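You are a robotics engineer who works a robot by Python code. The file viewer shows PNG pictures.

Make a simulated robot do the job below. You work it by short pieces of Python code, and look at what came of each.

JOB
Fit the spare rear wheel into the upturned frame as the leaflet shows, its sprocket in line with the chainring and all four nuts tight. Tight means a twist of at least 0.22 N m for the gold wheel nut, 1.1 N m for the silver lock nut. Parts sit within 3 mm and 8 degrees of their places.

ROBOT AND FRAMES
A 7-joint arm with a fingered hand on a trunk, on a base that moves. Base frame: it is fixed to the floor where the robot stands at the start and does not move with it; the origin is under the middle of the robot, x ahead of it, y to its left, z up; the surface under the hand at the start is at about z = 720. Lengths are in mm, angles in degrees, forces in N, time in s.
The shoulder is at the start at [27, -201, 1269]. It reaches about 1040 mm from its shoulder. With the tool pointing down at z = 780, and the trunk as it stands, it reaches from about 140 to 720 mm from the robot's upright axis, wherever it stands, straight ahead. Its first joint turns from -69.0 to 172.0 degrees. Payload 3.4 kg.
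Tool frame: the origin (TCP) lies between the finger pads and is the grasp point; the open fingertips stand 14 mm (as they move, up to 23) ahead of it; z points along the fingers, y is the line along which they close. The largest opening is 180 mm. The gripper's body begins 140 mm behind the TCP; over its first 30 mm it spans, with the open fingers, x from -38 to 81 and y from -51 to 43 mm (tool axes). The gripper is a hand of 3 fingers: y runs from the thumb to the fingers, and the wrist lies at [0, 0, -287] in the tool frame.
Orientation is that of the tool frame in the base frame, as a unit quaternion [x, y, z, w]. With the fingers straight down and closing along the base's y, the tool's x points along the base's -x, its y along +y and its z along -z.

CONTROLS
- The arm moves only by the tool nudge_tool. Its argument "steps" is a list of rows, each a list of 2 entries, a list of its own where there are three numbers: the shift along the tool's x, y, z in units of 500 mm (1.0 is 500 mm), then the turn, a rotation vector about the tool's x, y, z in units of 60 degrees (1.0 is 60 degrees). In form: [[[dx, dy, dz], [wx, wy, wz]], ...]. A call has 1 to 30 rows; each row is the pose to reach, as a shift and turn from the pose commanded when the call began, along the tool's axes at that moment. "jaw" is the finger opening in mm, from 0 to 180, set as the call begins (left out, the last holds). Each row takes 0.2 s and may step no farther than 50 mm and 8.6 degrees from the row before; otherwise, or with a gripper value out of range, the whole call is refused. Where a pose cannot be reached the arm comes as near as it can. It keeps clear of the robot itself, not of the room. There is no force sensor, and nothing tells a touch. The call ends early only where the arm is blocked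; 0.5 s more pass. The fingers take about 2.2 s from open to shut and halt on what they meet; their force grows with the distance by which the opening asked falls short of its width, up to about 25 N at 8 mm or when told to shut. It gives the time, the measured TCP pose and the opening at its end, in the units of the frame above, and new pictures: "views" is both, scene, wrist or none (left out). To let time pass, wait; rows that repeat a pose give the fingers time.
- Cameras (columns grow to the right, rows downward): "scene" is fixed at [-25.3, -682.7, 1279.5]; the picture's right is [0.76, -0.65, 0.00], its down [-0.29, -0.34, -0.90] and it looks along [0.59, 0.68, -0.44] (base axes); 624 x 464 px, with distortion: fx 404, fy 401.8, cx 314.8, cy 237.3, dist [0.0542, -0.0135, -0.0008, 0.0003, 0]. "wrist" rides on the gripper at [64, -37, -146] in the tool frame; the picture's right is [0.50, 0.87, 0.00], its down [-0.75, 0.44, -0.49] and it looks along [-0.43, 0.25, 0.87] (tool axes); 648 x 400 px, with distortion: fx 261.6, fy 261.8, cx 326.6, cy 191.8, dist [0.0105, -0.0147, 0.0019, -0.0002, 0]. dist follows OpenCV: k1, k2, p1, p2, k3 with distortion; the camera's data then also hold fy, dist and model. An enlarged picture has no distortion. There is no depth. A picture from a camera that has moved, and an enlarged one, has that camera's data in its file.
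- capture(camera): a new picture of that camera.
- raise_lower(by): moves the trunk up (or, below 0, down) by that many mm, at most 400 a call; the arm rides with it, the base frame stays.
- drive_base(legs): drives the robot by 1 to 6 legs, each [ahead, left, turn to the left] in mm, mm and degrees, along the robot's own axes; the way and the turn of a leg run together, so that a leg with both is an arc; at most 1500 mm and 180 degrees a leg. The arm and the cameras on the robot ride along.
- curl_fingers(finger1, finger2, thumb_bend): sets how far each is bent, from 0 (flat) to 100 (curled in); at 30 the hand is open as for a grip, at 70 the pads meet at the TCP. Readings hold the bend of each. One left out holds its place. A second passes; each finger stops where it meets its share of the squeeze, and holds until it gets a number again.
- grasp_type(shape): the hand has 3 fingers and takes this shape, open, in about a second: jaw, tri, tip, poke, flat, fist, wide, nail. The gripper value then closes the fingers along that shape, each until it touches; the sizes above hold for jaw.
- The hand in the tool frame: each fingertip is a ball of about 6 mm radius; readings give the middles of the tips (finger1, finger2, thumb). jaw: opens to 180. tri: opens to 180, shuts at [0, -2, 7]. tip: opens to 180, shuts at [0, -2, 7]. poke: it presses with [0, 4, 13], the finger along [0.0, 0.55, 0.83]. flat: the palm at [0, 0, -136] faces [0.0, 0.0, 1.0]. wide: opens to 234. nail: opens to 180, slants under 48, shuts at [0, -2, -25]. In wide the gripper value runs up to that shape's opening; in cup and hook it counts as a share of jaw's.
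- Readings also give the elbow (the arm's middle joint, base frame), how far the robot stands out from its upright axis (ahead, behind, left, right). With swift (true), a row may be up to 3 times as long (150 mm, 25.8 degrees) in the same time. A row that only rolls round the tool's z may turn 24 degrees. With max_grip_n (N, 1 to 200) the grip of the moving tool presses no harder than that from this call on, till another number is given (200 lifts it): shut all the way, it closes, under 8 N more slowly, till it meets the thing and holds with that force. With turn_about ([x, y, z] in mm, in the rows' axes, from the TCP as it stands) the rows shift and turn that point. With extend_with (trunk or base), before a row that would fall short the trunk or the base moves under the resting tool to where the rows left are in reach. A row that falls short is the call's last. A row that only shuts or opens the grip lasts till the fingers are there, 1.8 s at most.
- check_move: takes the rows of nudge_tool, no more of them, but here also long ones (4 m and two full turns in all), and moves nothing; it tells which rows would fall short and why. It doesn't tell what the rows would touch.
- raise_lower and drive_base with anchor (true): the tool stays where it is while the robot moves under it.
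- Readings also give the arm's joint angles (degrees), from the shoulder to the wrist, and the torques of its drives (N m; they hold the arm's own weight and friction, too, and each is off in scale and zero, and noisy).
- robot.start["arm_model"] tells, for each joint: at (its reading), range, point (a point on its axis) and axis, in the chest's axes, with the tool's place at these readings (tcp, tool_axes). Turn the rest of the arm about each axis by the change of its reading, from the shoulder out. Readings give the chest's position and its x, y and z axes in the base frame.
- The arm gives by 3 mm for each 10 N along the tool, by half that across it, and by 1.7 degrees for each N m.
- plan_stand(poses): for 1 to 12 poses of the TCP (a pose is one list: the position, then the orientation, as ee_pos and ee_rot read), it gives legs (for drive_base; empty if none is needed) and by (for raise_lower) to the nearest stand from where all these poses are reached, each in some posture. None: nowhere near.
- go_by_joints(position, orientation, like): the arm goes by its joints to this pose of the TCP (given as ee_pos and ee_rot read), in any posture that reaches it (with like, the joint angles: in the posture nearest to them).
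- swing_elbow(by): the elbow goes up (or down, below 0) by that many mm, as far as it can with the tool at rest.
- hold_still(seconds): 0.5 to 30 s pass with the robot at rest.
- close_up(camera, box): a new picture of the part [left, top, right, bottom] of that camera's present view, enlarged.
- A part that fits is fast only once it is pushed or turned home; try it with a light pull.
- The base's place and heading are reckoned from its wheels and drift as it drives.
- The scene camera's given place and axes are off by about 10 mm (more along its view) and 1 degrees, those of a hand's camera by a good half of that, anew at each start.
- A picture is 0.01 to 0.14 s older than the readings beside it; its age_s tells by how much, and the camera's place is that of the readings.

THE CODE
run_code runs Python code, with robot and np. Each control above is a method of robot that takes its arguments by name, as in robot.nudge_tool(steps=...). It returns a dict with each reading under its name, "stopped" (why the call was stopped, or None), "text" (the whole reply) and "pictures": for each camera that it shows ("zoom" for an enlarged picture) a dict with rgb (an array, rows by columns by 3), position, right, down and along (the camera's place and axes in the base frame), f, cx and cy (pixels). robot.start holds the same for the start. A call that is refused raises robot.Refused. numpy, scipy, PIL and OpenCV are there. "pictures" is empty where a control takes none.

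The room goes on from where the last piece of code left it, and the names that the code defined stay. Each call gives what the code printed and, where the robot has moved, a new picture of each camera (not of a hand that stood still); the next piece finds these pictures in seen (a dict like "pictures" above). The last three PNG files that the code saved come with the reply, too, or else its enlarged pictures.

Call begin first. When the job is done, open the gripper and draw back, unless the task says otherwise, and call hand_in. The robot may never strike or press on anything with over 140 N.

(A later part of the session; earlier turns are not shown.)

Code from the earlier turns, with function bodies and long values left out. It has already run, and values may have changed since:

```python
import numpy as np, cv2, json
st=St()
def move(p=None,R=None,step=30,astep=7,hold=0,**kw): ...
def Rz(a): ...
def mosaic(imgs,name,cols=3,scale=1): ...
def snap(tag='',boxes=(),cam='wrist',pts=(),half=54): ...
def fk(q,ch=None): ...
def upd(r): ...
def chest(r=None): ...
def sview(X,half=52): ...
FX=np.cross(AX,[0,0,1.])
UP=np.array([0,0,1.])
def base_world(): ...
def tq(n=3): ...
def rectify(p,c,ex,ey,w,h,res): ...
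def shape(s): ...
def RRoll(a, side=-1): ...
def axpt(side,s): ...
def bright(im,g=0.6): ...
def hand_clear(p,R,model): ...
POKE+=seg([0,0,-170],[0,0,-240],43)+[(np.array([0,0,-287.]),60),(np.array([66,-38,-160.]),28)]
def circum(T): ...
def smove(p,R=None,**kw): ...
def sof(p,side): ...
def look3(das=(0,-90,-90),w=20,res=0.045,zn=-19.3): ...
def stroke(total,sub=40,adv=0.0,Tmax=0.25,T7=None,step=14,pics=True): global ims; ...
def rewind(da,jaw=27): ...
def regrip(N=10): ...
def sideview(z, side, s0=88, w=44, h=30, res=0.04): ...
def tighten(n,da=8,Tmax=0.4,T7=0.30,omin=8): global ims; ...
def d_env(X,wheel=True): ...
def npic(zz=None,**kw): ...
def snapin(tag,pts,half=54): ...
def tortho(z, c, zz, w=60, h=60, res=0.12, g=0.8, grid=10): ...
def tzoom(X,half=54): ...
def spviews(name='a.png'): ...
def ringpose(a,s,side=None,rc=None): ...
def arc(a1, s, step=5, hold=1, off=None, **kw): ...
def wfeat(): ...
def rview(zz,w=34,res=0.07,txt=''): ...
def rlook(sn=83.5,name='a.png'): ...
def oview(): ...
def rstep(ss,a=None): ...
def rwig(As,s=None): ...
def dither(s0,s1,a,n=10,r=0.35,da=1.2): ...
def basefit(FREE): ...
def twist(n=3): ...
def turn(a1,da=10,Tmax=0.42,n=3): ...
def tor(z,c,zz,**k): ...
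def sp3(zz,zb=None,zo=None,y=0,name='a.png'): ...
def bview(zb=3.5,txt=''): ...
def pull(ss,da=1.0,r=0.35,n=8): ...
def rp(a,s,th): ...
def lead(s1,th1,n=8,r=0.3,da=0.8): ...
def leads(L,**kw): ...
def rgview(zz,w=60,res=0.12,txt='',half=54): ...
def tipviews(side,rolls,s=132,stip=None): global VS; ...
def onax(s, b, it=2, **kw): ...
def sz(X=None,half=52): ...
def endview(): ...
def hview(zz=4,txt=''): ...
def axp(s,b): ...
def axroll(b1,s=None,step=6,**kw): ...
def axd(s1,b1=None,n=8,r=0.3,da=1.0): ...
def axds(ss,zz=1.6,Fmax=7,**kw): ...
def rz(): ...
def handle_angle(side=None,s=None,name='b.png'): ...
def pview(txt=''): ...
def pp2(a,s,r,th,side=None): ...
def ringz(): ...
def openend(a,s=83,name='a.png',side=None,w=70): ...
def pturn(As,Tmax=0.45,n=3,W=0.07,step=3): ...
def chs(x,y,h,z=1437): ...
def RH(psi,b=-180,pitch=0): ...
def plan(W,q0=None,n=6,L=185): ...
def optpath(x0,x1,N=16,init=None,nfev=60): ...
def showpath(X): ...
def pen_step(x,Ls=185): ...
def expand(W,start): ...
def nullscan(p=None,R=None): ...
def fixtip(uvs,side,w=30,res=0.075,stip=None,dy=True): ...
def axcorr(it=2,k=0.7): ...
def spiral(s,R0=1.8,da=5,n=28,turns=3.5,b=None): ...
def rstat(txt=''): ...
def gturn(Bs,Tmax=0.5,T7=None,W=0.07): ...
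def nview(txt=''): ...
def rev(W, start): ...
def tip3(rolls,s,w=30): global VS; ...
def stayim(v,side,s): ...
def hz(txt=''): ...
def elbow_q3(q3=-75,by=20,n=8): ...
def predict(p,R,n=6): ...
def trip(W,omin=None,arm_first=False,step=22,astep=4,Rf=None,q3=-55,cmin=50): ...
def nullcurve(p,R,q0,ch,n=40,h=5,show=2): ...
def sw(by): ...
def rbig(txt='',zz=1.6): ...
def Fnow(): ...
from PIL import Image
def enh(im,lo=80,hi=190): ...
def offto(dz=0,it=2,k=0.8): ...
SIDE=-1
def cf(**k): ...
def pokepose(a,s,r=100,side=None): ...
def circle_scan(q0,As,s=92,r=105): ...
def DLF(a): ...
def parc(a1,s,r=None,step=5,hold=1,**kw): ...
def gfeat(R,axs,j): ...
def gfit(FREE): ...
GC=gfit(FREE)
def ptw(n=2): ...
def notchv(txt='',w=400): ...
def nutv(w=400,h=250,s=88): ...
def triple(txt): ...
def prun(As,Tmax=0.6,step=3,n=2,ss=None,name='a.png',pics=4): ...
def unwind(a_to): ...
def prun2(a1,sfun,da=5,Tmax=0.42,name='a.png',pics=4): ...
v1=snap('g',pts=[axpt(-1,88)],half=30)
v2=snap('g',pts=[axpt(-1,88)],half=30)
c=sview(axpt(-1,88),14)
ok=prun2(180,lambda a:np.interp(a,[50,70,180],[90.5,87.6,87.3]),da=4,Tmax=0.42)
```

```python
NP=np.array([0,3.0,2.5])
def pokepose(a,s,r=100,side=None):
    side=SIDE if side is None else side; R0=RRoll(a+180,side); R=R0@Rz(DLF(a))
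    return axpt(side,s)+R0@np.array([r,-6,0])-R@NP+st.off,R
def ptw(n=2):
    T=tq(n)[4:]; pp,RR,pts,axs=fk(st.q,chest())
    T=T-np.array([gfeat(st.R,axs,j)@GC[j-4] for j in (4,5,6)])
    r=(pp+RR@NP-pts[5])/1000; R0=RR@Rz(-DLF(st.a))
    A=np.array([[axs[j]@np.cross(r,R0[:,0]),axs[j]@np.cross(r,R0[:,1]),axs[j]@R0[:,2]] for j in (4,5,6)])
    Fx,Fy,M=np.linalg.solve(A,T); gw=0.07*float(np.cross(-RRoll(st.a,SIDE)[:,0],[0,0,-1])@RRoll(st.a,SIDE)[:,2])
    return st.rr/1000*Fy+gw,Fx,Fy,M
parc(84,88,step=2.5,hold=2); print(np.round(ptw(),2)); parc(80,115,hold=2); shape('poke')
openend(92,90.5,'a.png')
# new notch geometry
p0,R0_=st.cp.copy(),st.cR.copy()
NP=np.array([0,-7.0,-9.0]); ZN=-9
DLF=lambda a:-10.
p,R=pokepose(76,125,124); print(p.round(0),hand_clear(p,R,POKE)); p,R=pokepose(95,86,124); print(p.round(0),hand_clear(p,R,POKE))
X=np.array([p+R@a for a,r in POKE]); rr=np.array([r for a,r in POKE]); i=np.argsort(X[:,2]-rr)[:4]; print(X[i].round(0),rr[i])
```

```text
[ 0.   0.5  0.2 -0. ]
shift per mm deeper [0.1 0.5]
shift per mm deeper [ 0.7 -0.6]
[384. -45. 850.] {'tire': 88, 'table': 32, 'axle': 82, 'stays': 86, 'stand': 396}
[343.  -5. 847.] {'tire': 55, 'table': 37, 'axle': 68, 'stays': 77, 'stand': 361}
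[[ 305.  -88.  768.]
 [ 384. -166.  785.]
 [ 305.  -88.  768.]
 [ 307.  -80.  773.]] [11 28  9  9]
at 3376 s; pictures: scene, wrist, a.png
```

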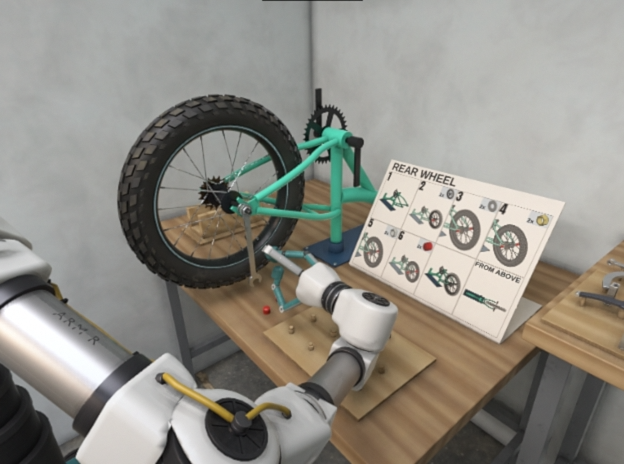

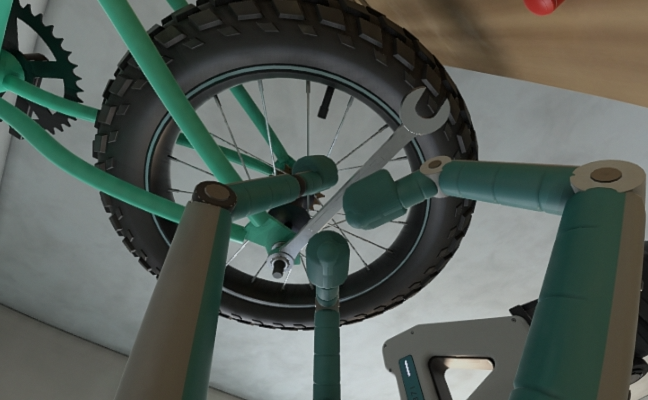

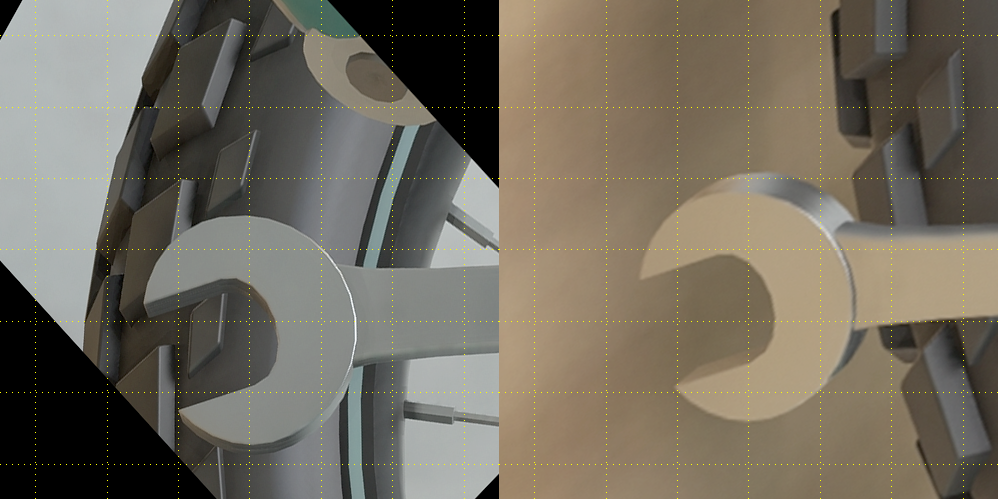

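```python
smove(*pokepose(77,122,120),step=8,astep=3,hold=1); st.a,st.s,st.rr=77,122,120
parc(77,86,hold=1,max_grip_n=200); parc(84,86,step=2,hold=2); A=[triple('84')]
cf(finger1=88,finger2=88); A.append(triple('c')); print(np.round(ptw(),2))
def ptight(As,Tmax=1.4,n=2):
    A=[]
    for a in As:
        parc(a,st.s,step=1,hold=1); t=ptw(n); tp=np.array(st.r['fingertips'])
        print('a %.1f T %.2f Fx %.1f Fy %.1f M %.2f s %.1f'%(a,t[0],t[1],t[2],t[3],sof(st.p,SIDE)-ZN),'th',tp[2],'fz',tp[:2,2],'err',(st.p-st.cp).round(1))
        A.append(triple('a%.0f T%.2f'%(a,t[0])))
        if t[0]>Tmax or abs(t[1])>8: break
    k=np.unique(np.linspace(0,len(A)-1,min(4,len(A))).round().astype(int)); mosaic([A[i] for i in k],'a.png',len(k),1); return t
mosaic(A,'b.png',2,1)
ptight([88,91,93,95,97,99],Tmax=0.75)
```

```text
t=3378 p [380.8 -44.  851.5] err [-0.1 -1.8 -1.9] werr [-0.22, -0.07, 0.23] open 0.1 q [ 42.   54.1 -63.   83.4 -18.4  66.  -47.8]
  clear 76 (4, 'table') elbow [  42. -437.  946.]
{'finger1': 88, 'finger2': 88} [[3.6, -4.7, -16.1], [-2.8, -3.2, -17.6], [-0.1, -1.8, 8.0]] [74.0, 75.0, 70.0]
[ 0.   0.8  0.3 -0. ]
a 88.0 T 0.07 Fx 0.9 Fy 0.5 M -0.00 s 86.3 th [-0.1 -1.8  8. ] fz [-16.1 -17.6] err [ 0.5 -0.3 -0.6]
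a 91.0 T 0.03 Fx 0.9 Fy 0.3 M -0.01 s 86.9 th [-0.1 -1.8  8. ] fz [-16.1 -17.6] err [ 1.  -0.9 -1.4]
a 93.0 T 0.05 Fx 0.9 Fy 0.5 M -0.03 s 87.1 th [-0.1 -1.8  8. ] fz [-16.1 -17.6] err [ 2.1 -1.2 -1.2]
a 95.0 T 0.22 Fx 2.0 Fy 1.9 M -0.00 s 88.0 th [ 0.3 -2.9  9. ] fz [-16.1 -16.6] err [ 1.5 -2.  -0.8]
a 97.0 T 0.40 Fx 2.5 Fy 3.4 M -0.00 s 88.8 th [-0.3 -3.8  8.9] fz [-16.1 -16.6] err [ 2.4 -2.9 -1.5]
a 99.0 T 0.54 Fx 2.8 Fy 4.6 M -0.00 s 87.4 th [ 0.4 -4.5  8.6] fz [-16.1 -16.3] err [ 2.9 -1.5 -1.8]
at 3393 s; pictures: scene, wrist, b.png, a.png
```

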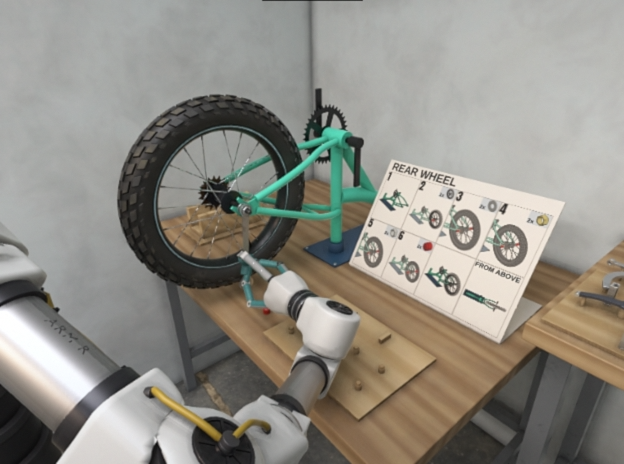

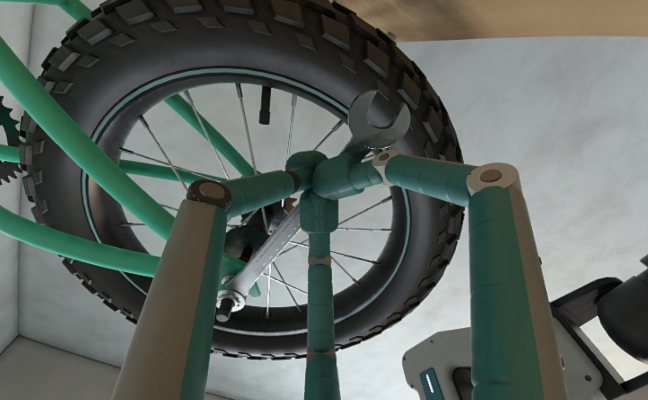

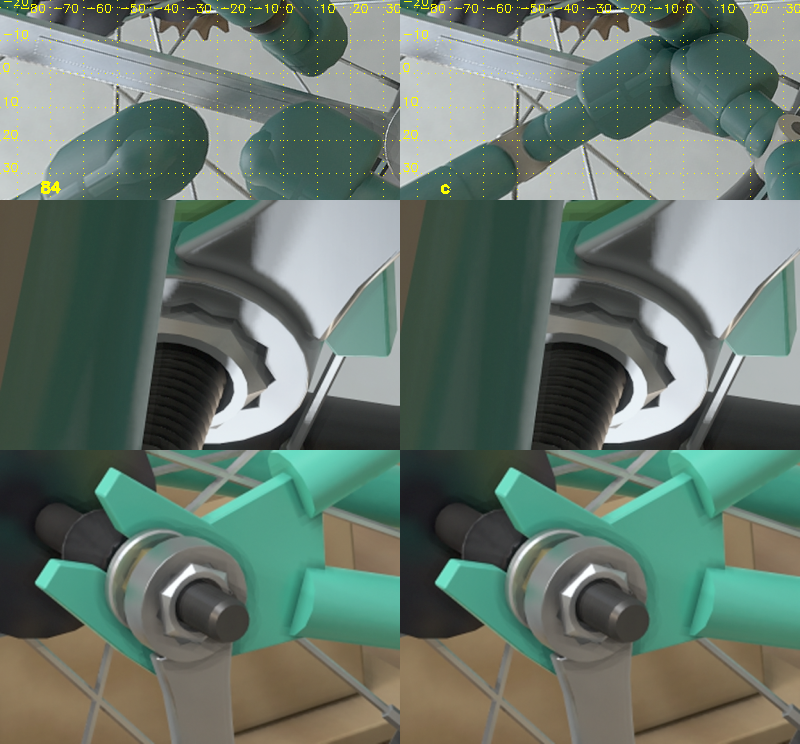

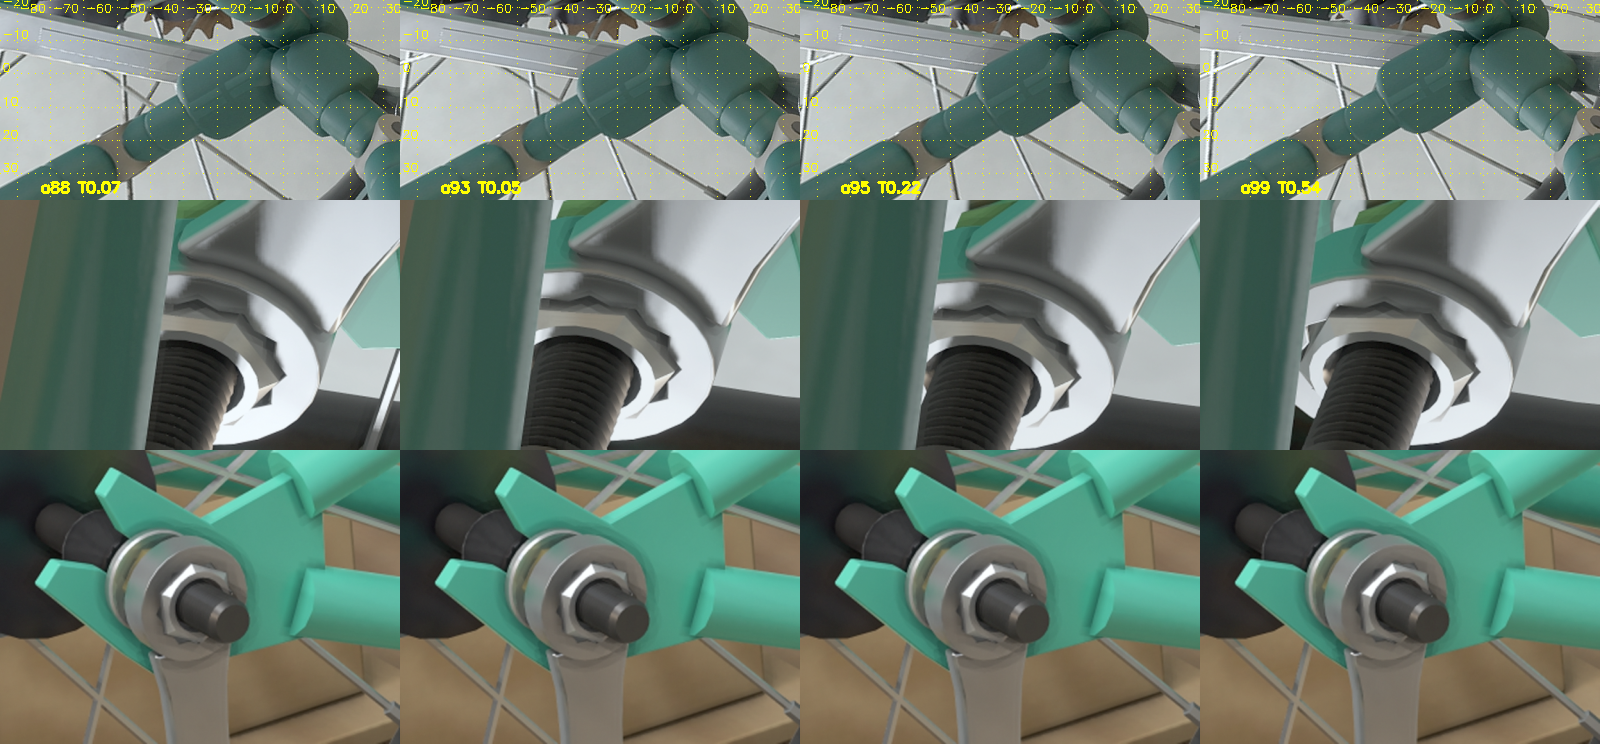

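```python
s0=sz(axpt(-1,88),16)
ptight([101,103,105,106.5,108,109.5,111,112.5,114],Tmax=1.4)
mosaic([s0,sz(axpt(-1,88),16)],'b.png',2,1)
```

```text
a 101.0 T 0.66 Fx 3.0 Fy 5.6 M -0.02 s 87.6 th [ 0.7 -6.4  9. ] fz [-16.4 -16.3] err [ 3.6 -1.7 -2.4]
a 103.0 T 0.76 Fx 2.8 Fy 6.4 M -0.06 s 87.2 th [ 0.1 -5.9  9.9] fz [-16.9 -16.3] err [ 4.6 -1.3 -2. ]
a 105.0 T 0.86 Fx 3.2 Fy 7.3 M -0.01 s 88.8 th [ 0.4 -7.4  9.4] fz [-16.4 -16.3] err [ 2.8 -2.9 -2.8]
a 106.5 T 0.88 Fx 2.5 Fy 7.5 M 0.00 s 88.2 th [ 0.  -7.8 10.2] fz [-16.4 -16.3] err [ 3.7 -2.3 -2.3]
a 108.0 T 0.88 Fx 4.1 Fy 7.5 M -0.04 s 88.1 th [ 0.  -7.8 10.2] fz [-16.4 -16.3] err [ 4.7 -2.3 -2.6]
a 109.5 T 0.97 Fx 3.5 Fy 8.3 M -0.00 s 89.4 th [ 0.  -7.8 10.2] fz [-16.4 -16.3] err [ 5.  -3.5 -2.6]
a 111.0 T 1.01 Fx 2.6 Fy 8.6 M -0.01 s 88.3 th [ 0.5 -9.1 10.5] fz [-16.4 -16.3] err [ 4.1 -2.4 -2.3]
a 112.5 T 1.02 Fx 4.1 Fy 8.7 M -0.02 s 89.7 th [ 0.2 -9.9 11.6] fz [-16.4 -16.3] err [ 4.5 -3.8 -3.8]
a 114.0 T 1.07 Fx 4.8 Fy 9.1 M -0.03 s 88.8 th [ 0.2 -9.9 11.6] fz [-16.4 -16.3] err [ 5.3 -3.  -3.3]
at 3405 s; pictures: scene, wrist, a.png, b.png
```

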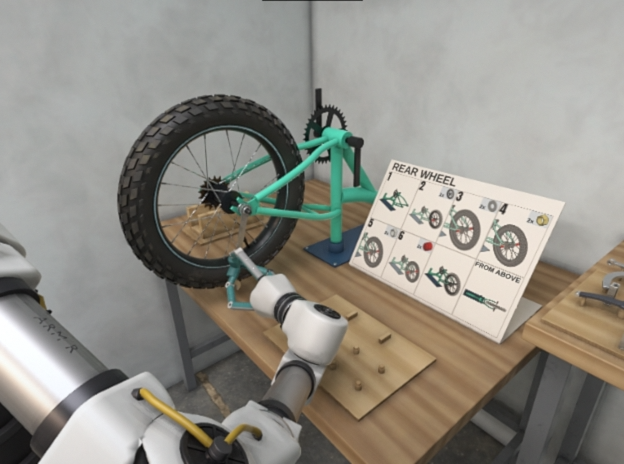

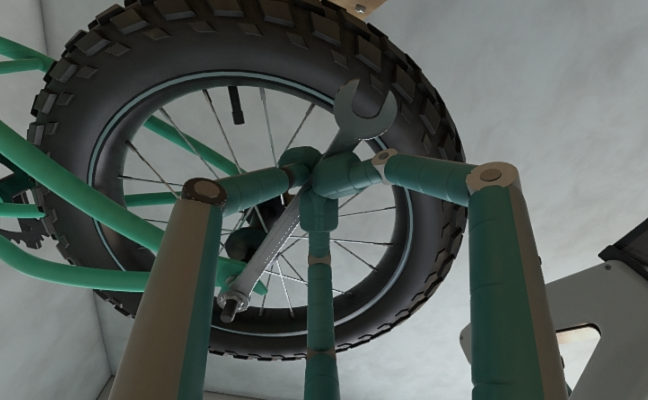

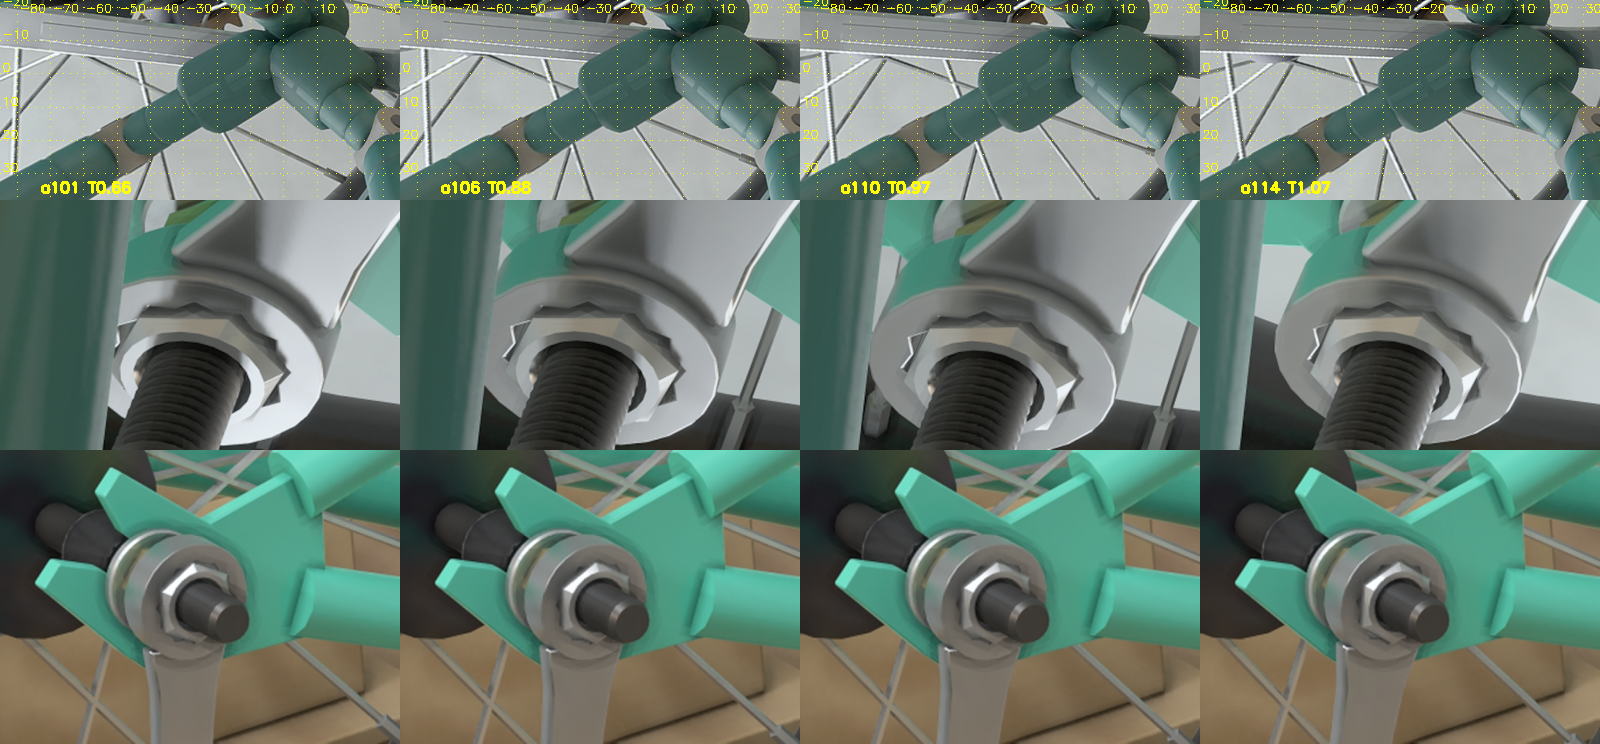

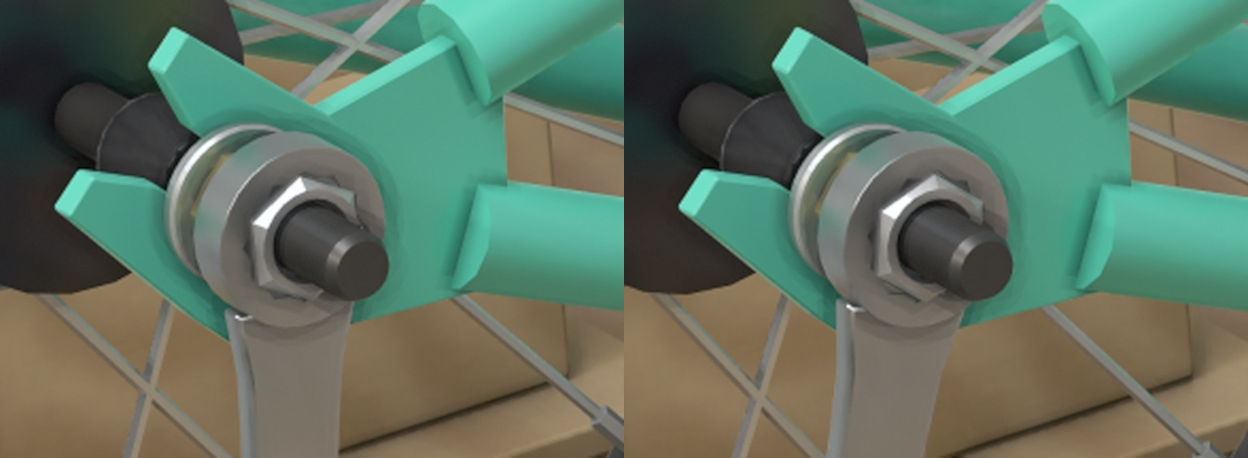

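```python
s0=sz(axpt(-1,88),16)
ptight([116,118,120,122,124,126,128,130],Tmax=1.42)
mosaic([s0,sz(axpt(-1,88),16)],'b.png',2,1)
```

```text
a 116.0 T 1.15 Fx 5.1 Fy 9.8 M -0.02 s 90.1 th [  0.4 -10.7  11.5] fz [-16.4 -16.3] err [ 4.7 -4.3 -3.8]
a 118.0 T 1.21 Fx 3.8 Fy 10.4 M -0.03 s 89.3 th [  0.9 -12.2  10.3] fz [-16.4 -16.3] err [ 5.2 -3.4 -4.3]
a 120.0 T 1.29 Fx 4.9 Fy 11.1 M -0.06 s 89.2 th [  0.9 -12.2  10.3] fz [-16.4 -16.3] err [ 4.9 -3.3 -3.3]
a 122.0 T 1.31 Fx 4.8 Fy 11.2 M -0.04 s 89.3 th [  0.8 -13.2  12.7] fz [-16.4 -16.3] err [ 7.  -3.4 -4.6]
a 124.0 T 1.36 Fx 5.2 Fy 11.7 M -0.04 s 89.0 th [  0.  -14.1  12.5] fz [-16.4 -16.3] err [ 6.3 -3.1 -6. ]
a 126.0 T 1.39 Fx 6.0 Fy 11.9 M -0.01 s 89.0 th [  0.  -14.1  12.5] fz [-16.4 -16.3] err [ 5.  -3.1 -5.5]
a 128.0 T 1.42 Fx 6.2 Fy 12.2 M -0.00 s 88.6 th [ -0.4 -14.6  12. ] fz [-16.4 -16.3] err [ 6.4 -2.8 -6.5]
a 130.0 T 1.49 Fx 5.7 Fy 12.8 M -0.02 s 88.8 th [  0.3 -16.1  12.2] fz [-16.4 -16.3] err [ 5.8 -3.  -5.5]
at 3416 s; pictures: scene, wrist, a.png, b.png
```

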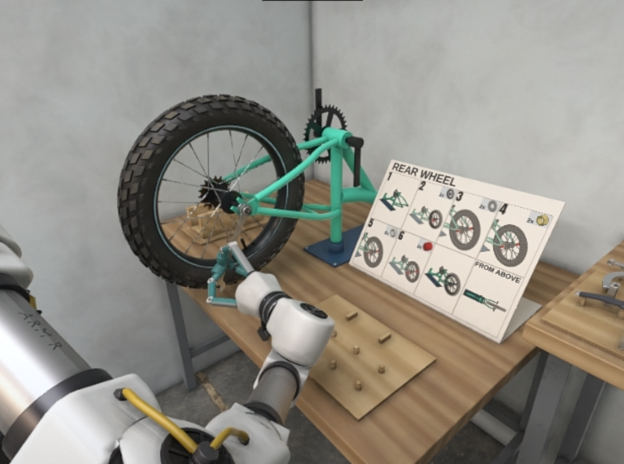

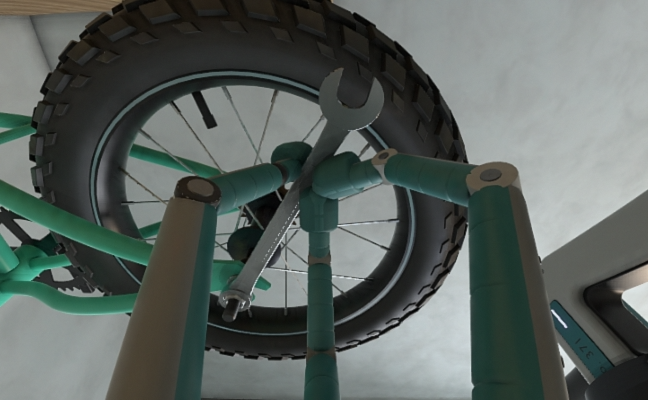

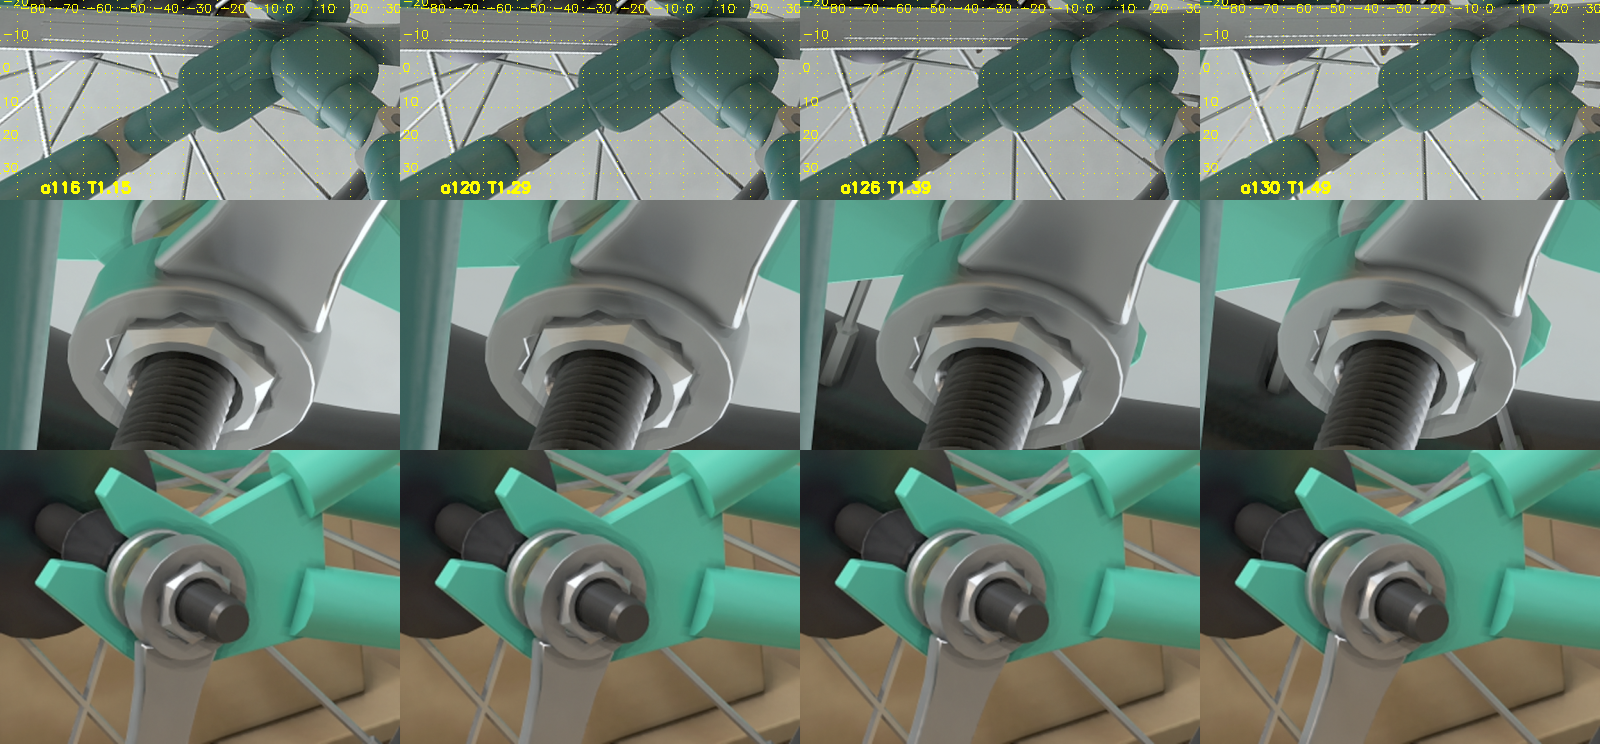

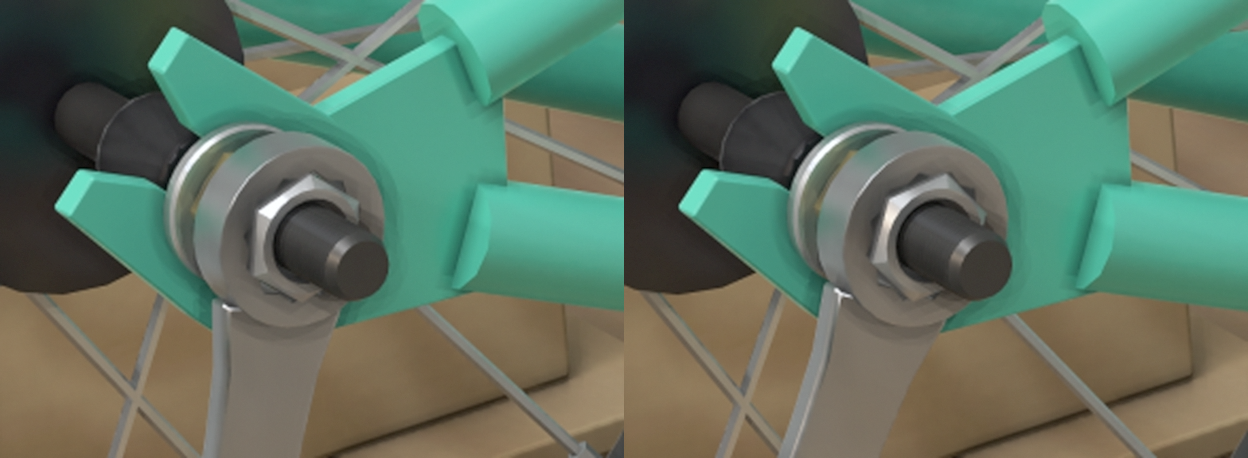

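```python
s0=sz(axpt(-1,88),16); upd(robot.hold_still(seconds=3)); print(np.round(ptw(3),2)); s1=sz(axpt(-1,88),16)
parc(118,86,step=2,hold=1); print(np.round(ptw(),2)); parc(108,86,step=2,hold=1); print(np.round(ptw(),2)); parc(98,86,step=2,hold=2); print(np.round(ptw(),2),st.r['fingertips'])
s2=sz(axpt(-1,88),16); mosaic([s0,s1,s2],'a.png',3,0.8)
```

```text
[ 1.3  5.6 11.2 -0. ]
[ 0.5  1.4  4.4 -0. ]
[ 0.   0.7  0.5 -0. ]
[ 0.   0.6  0.4 -0. ] [[3.8, -6.1, -16.0], [-2.6, -5.0, -16.3], [0.4, -4.2, 9.4]]
at 3427 s; pictures: scene, wrist, a.png
```

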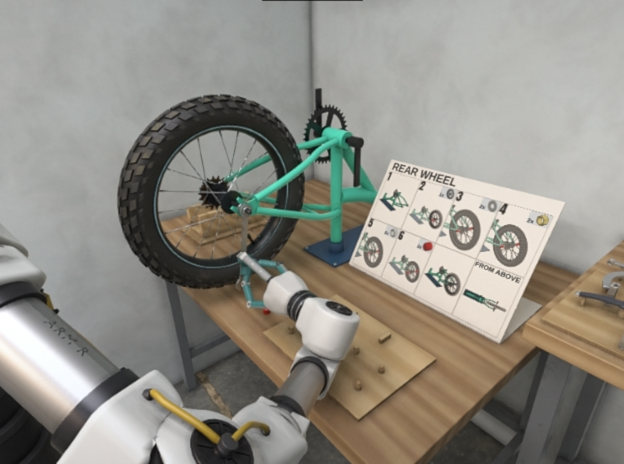

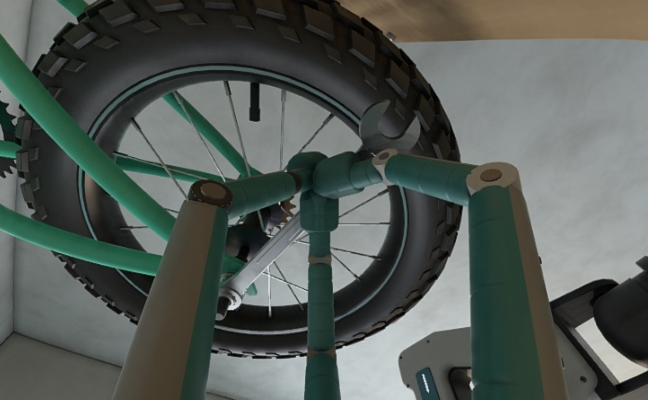

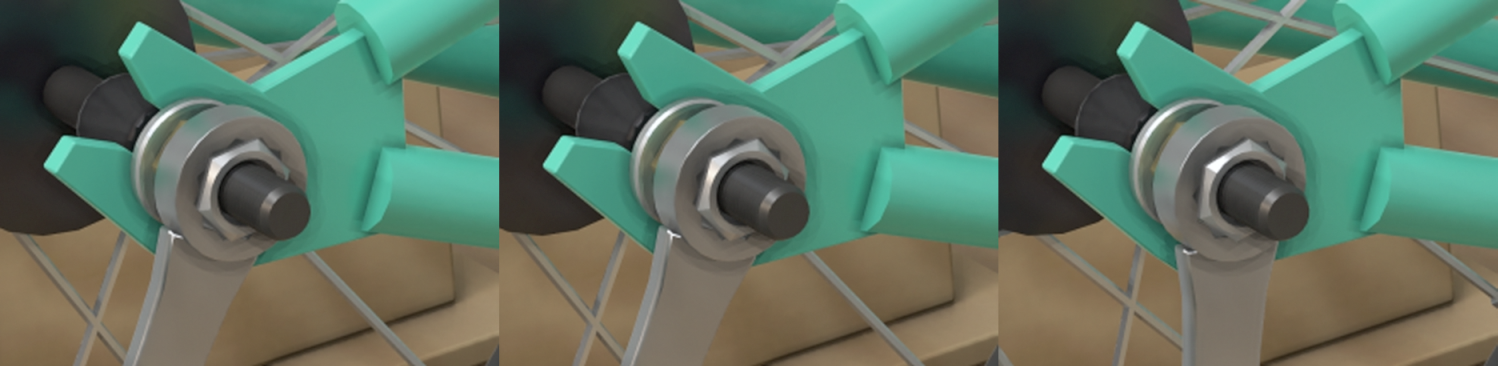

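```python
def nutface(s=90.3,w=26):
    c=sview(axpt(-1,88),14); im=bright(rectify(c,axpt(-1,s)+np.array([-2.4,0,1.2])*0,FX,-UP,w+10,w+10,0.07),0.7); return im
n0=nutface()
DLF=lambda a: float(np.interp(a,[98,130],[-10,-18]))
parc(100,86,r=130,hold=2); b0=ptw(3); print(np.round(b0,2),hand_clear(st.p,st.R,POKE))
ptight([106,111,116,120,124,127,130,132,134,136,138],Tmax=1.78,n=3)
n1=nutface(); mosaic([n0,n1],'b.png',2,1)
```

```text
[ 0.   1.1  0.4 -0. ] {'tire': 51, 'table': 27, 'axle': 76, 'stays': 85, 'stand': 364}
a 106.0 T 0.04 Fx 0.8 Fy 0.4 M 0.01 s 87.3 th [ 0.4 -4.2  9.4] fz [-16.  -16.3] err [ 0.8 -1.3 -2.2]
a 111.0 T 0.17 Fx 2.0 Fy 1.5 M -0.01 s 87.8 th [ 0.4 -4.2  9.4] fz [-16.  -16.3] err [ 2.1 -1.8 -4. ]
a 116.0 T 0.69 Fx 2.8 Fy 5.6 M -0.02 s 86.7 th [ 0.2 -5.5 10.3] fz [-16.  -16.3] err [ 4.8 -0.9 -3.9]
a 120.0 T 1.10 Fx 1.5 Fy 8.7 M -0.06 s 87.9 th [-0.6 -9.9 11.1] fz [-16.  -16.3] err [ 4.  -2.  -3.7]
a 124.0 T 1.32 Fx 3.3 Fy 10.4 M -0.05 s 89.0 th [  0.  -12.3  11.2] fz [-16.1 -18.1] err [ 6.3 -3.2 -4.8]
a 127.0 T 1.52 Fx 4.5 Fy 12.0 M -0.06 s 88.6 th [  0.1 -13.7  11.8] fz [-16.1 -18.1] err [ 4.9 -2.7 -4. ]
a 130.0 T 1.55 Fx 3.6 Fy 12.3 M -0.07 s 89.0 th [  0.  -15.   11.9] fz [-16.1 -18.1] err [ 6.1 -3.1 -4.8]
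a 132.0 T 1.59 Fx 4.6 Fy 12.6 M -0.08 s 87.8 th [  0.1 -15.8  11.8] fz [-16.1 -18.1] err [ 4.2 -1.9 -5.6]
a 134.0 T 1.58 Fx 4.2 Fy 12.6 M -0.08 s 87.8 th [  0.1 -15.8  11.8] fz [-16.1 -18.1] err [ 6.3 -1.9 -5.7]
a 136.0 T 1.48 Fx 3.4 Fy 11.8 M -0.08 s 90.1 th [  0.1 -15.8  11.8] fz [-16.1 -18.1] err [ 4.6 -4.2 -5.5]
a 138.0 T 1.48 Fx 3.3 Fy 11.8 M -0.07 s 89.0 th [  0.1 -15.8  11.8] fz [-16.1 -18.1] err [ 5.1 -3.1 -6.1]
at 3451 s; pictures: scene, wrist, a.png, b.png
```

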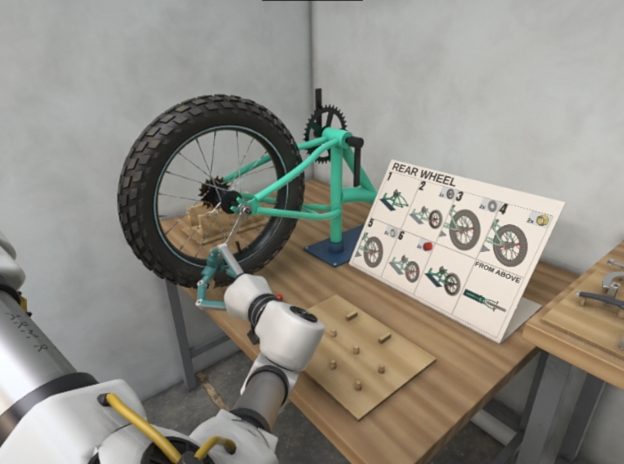

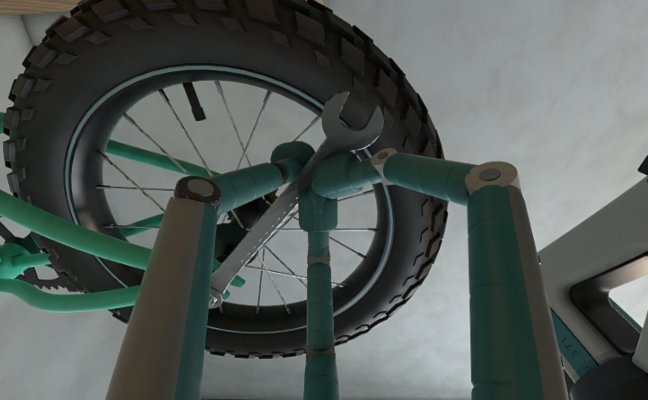

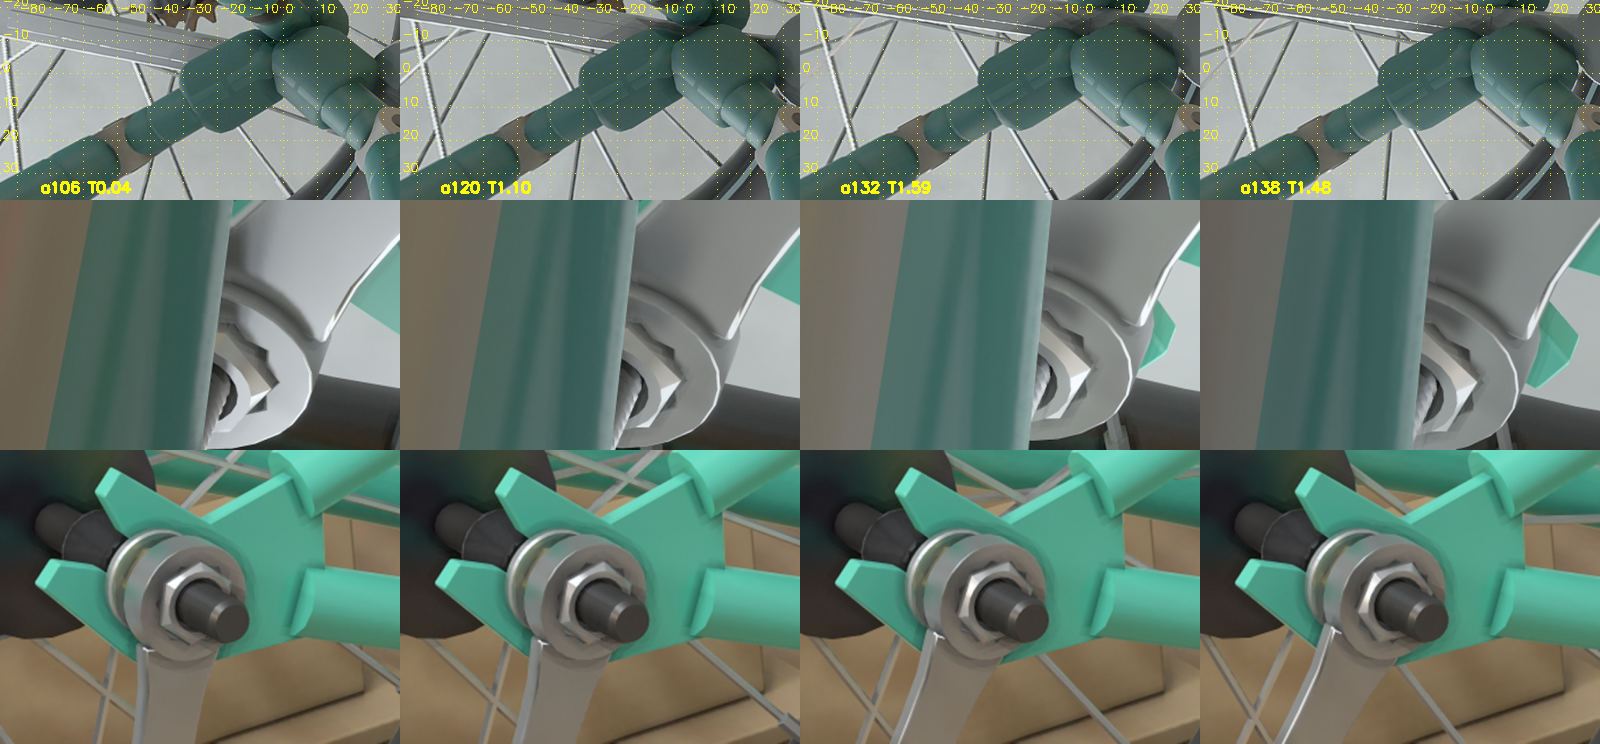

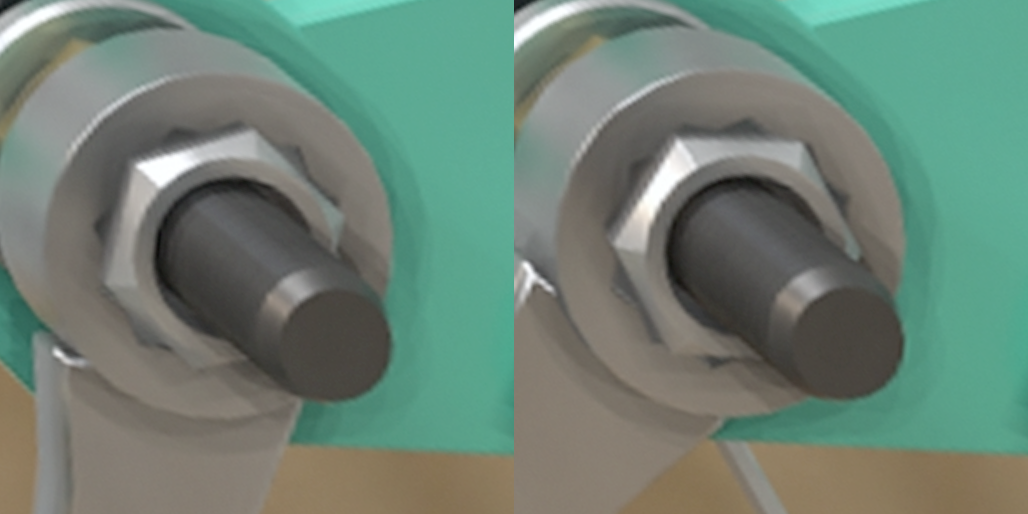

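```python
s0=sz(axpt(-1,88),16)
parc(126,86,step=2,hold=1); print(np.round(ptw(),2)); parc(116,86,step=2,hold=1); print(np.round(ptw(),2)); s1=sz(axpt(-1,88),16); n2=nutface(); parc(104,86,step=2,hold=2); print(np.round(ptw(),2),st.r['fingertips'])
s2=sz(axpt(-1,88),16); mosaic([s0,s1,s2],'a.png',3,0.8); mosaic([n0,n1,nutface()],'b.png',3,1)
```

```text
[ 0.4  1.7  3.1 -0. ]
[ 0.1  1.6  0.9 -0. ]
[ 0.   1.   0.4 -0. ] [[4.1, -6.8, -16.3], [-2.7, -4.7, -17.0], [-0.3, -3.8, 9.1]]
at 3458 s; pictures: scene, wrist, a.png, b.png
```

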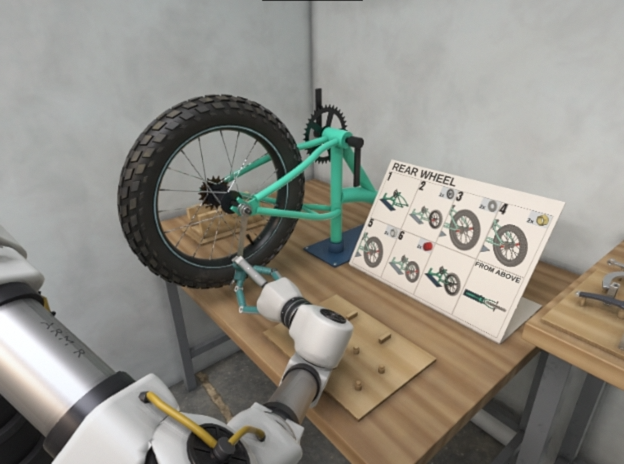

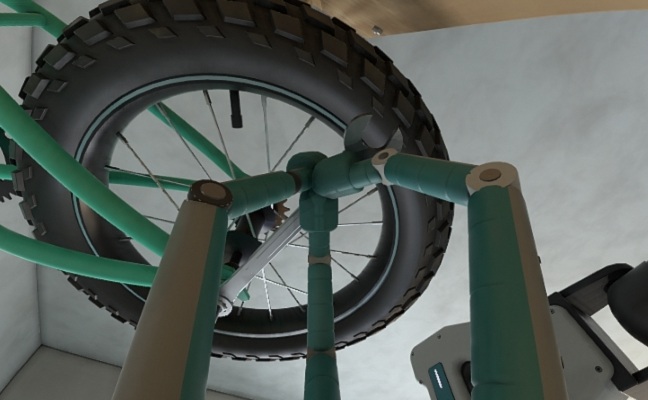

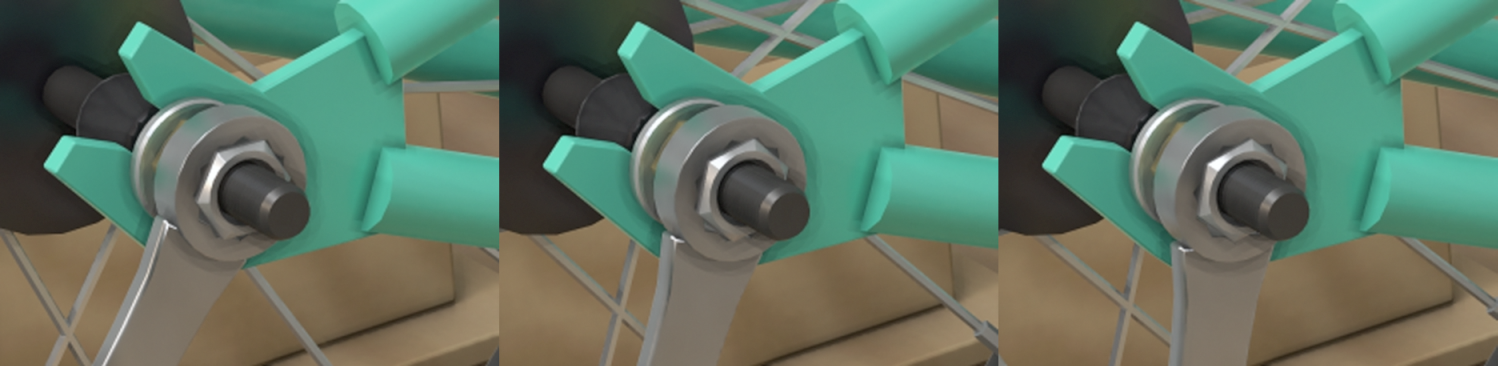

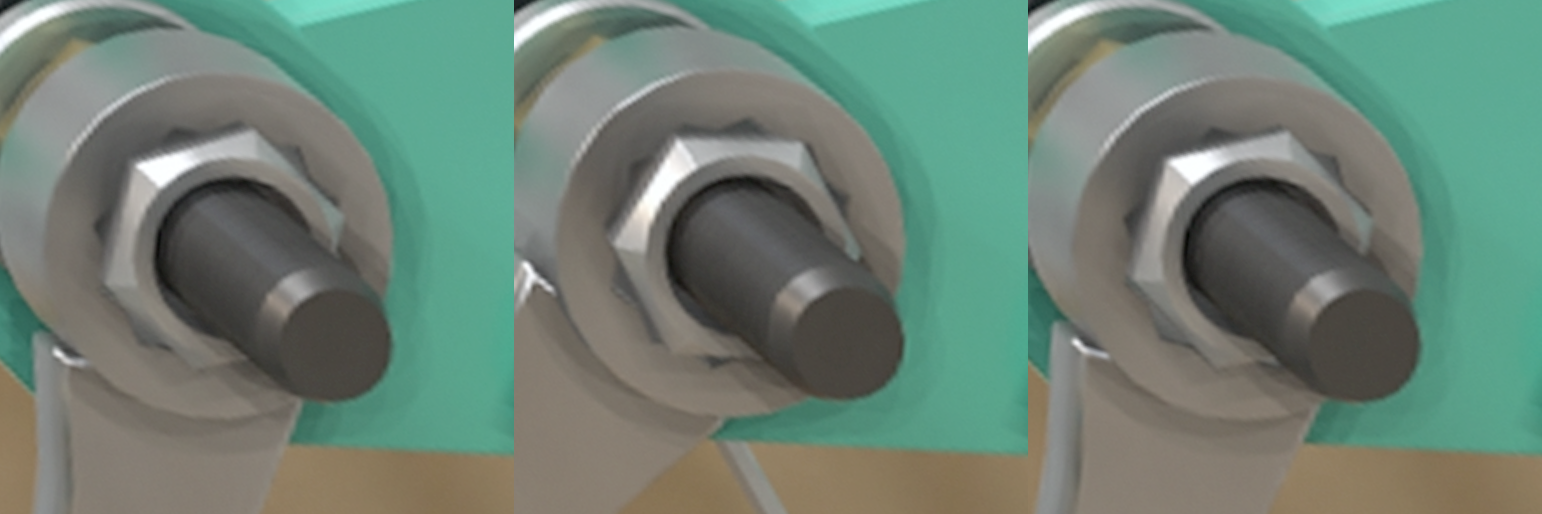

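```python
parc(86,86,r=120,step=3,hold=1); parc(84,112,r=110,hold=1); shape('poke'); parc(84,140,r=90,hold=1); shape('jaw'); move(jaw=30,hold=6,verbose=False)
smove([354,-80,975],RH(90,-150),step=15,astep=5); smove([354,-80,975],RH(90,-180),step=15,astep=7)
Image.fromarray(sz(axpt(-1,88),22)).save('a.png')
print(st.q, base_world())
```

```text
t=3470 p [355.4 -80.3 972.9] err [ 1.4 -0.3 -2.1] werr [-0.23, -0.18, 0.36] open 29.1 q [ 39.5  62.9 -49.   95.4 -20.5  67.6 -71.1]
  clear 70 (2, 'scam') elbow [  11. -473.  988.]
t=3472 p [354.9 -82.  972. ] err [ 0.9 -2.  -3. ] werr [-0.16, -0.08, 0.21] open 29.1 q [ 35.8  60.6 -42.4  94.7 -24.2  69.  -97.7]
  clear 74 (2, 'scam') elbow [   9. -468.  970.]
[ 35.8  60.6 -42.4  94.7 -24.2  69.  -97.7] (np.float64(-143.03189168540143), np.float64(69.30931280098815), np.float64(-2.206089801141742))
at 3472 s; pictures: scene, wrist, a.png
```

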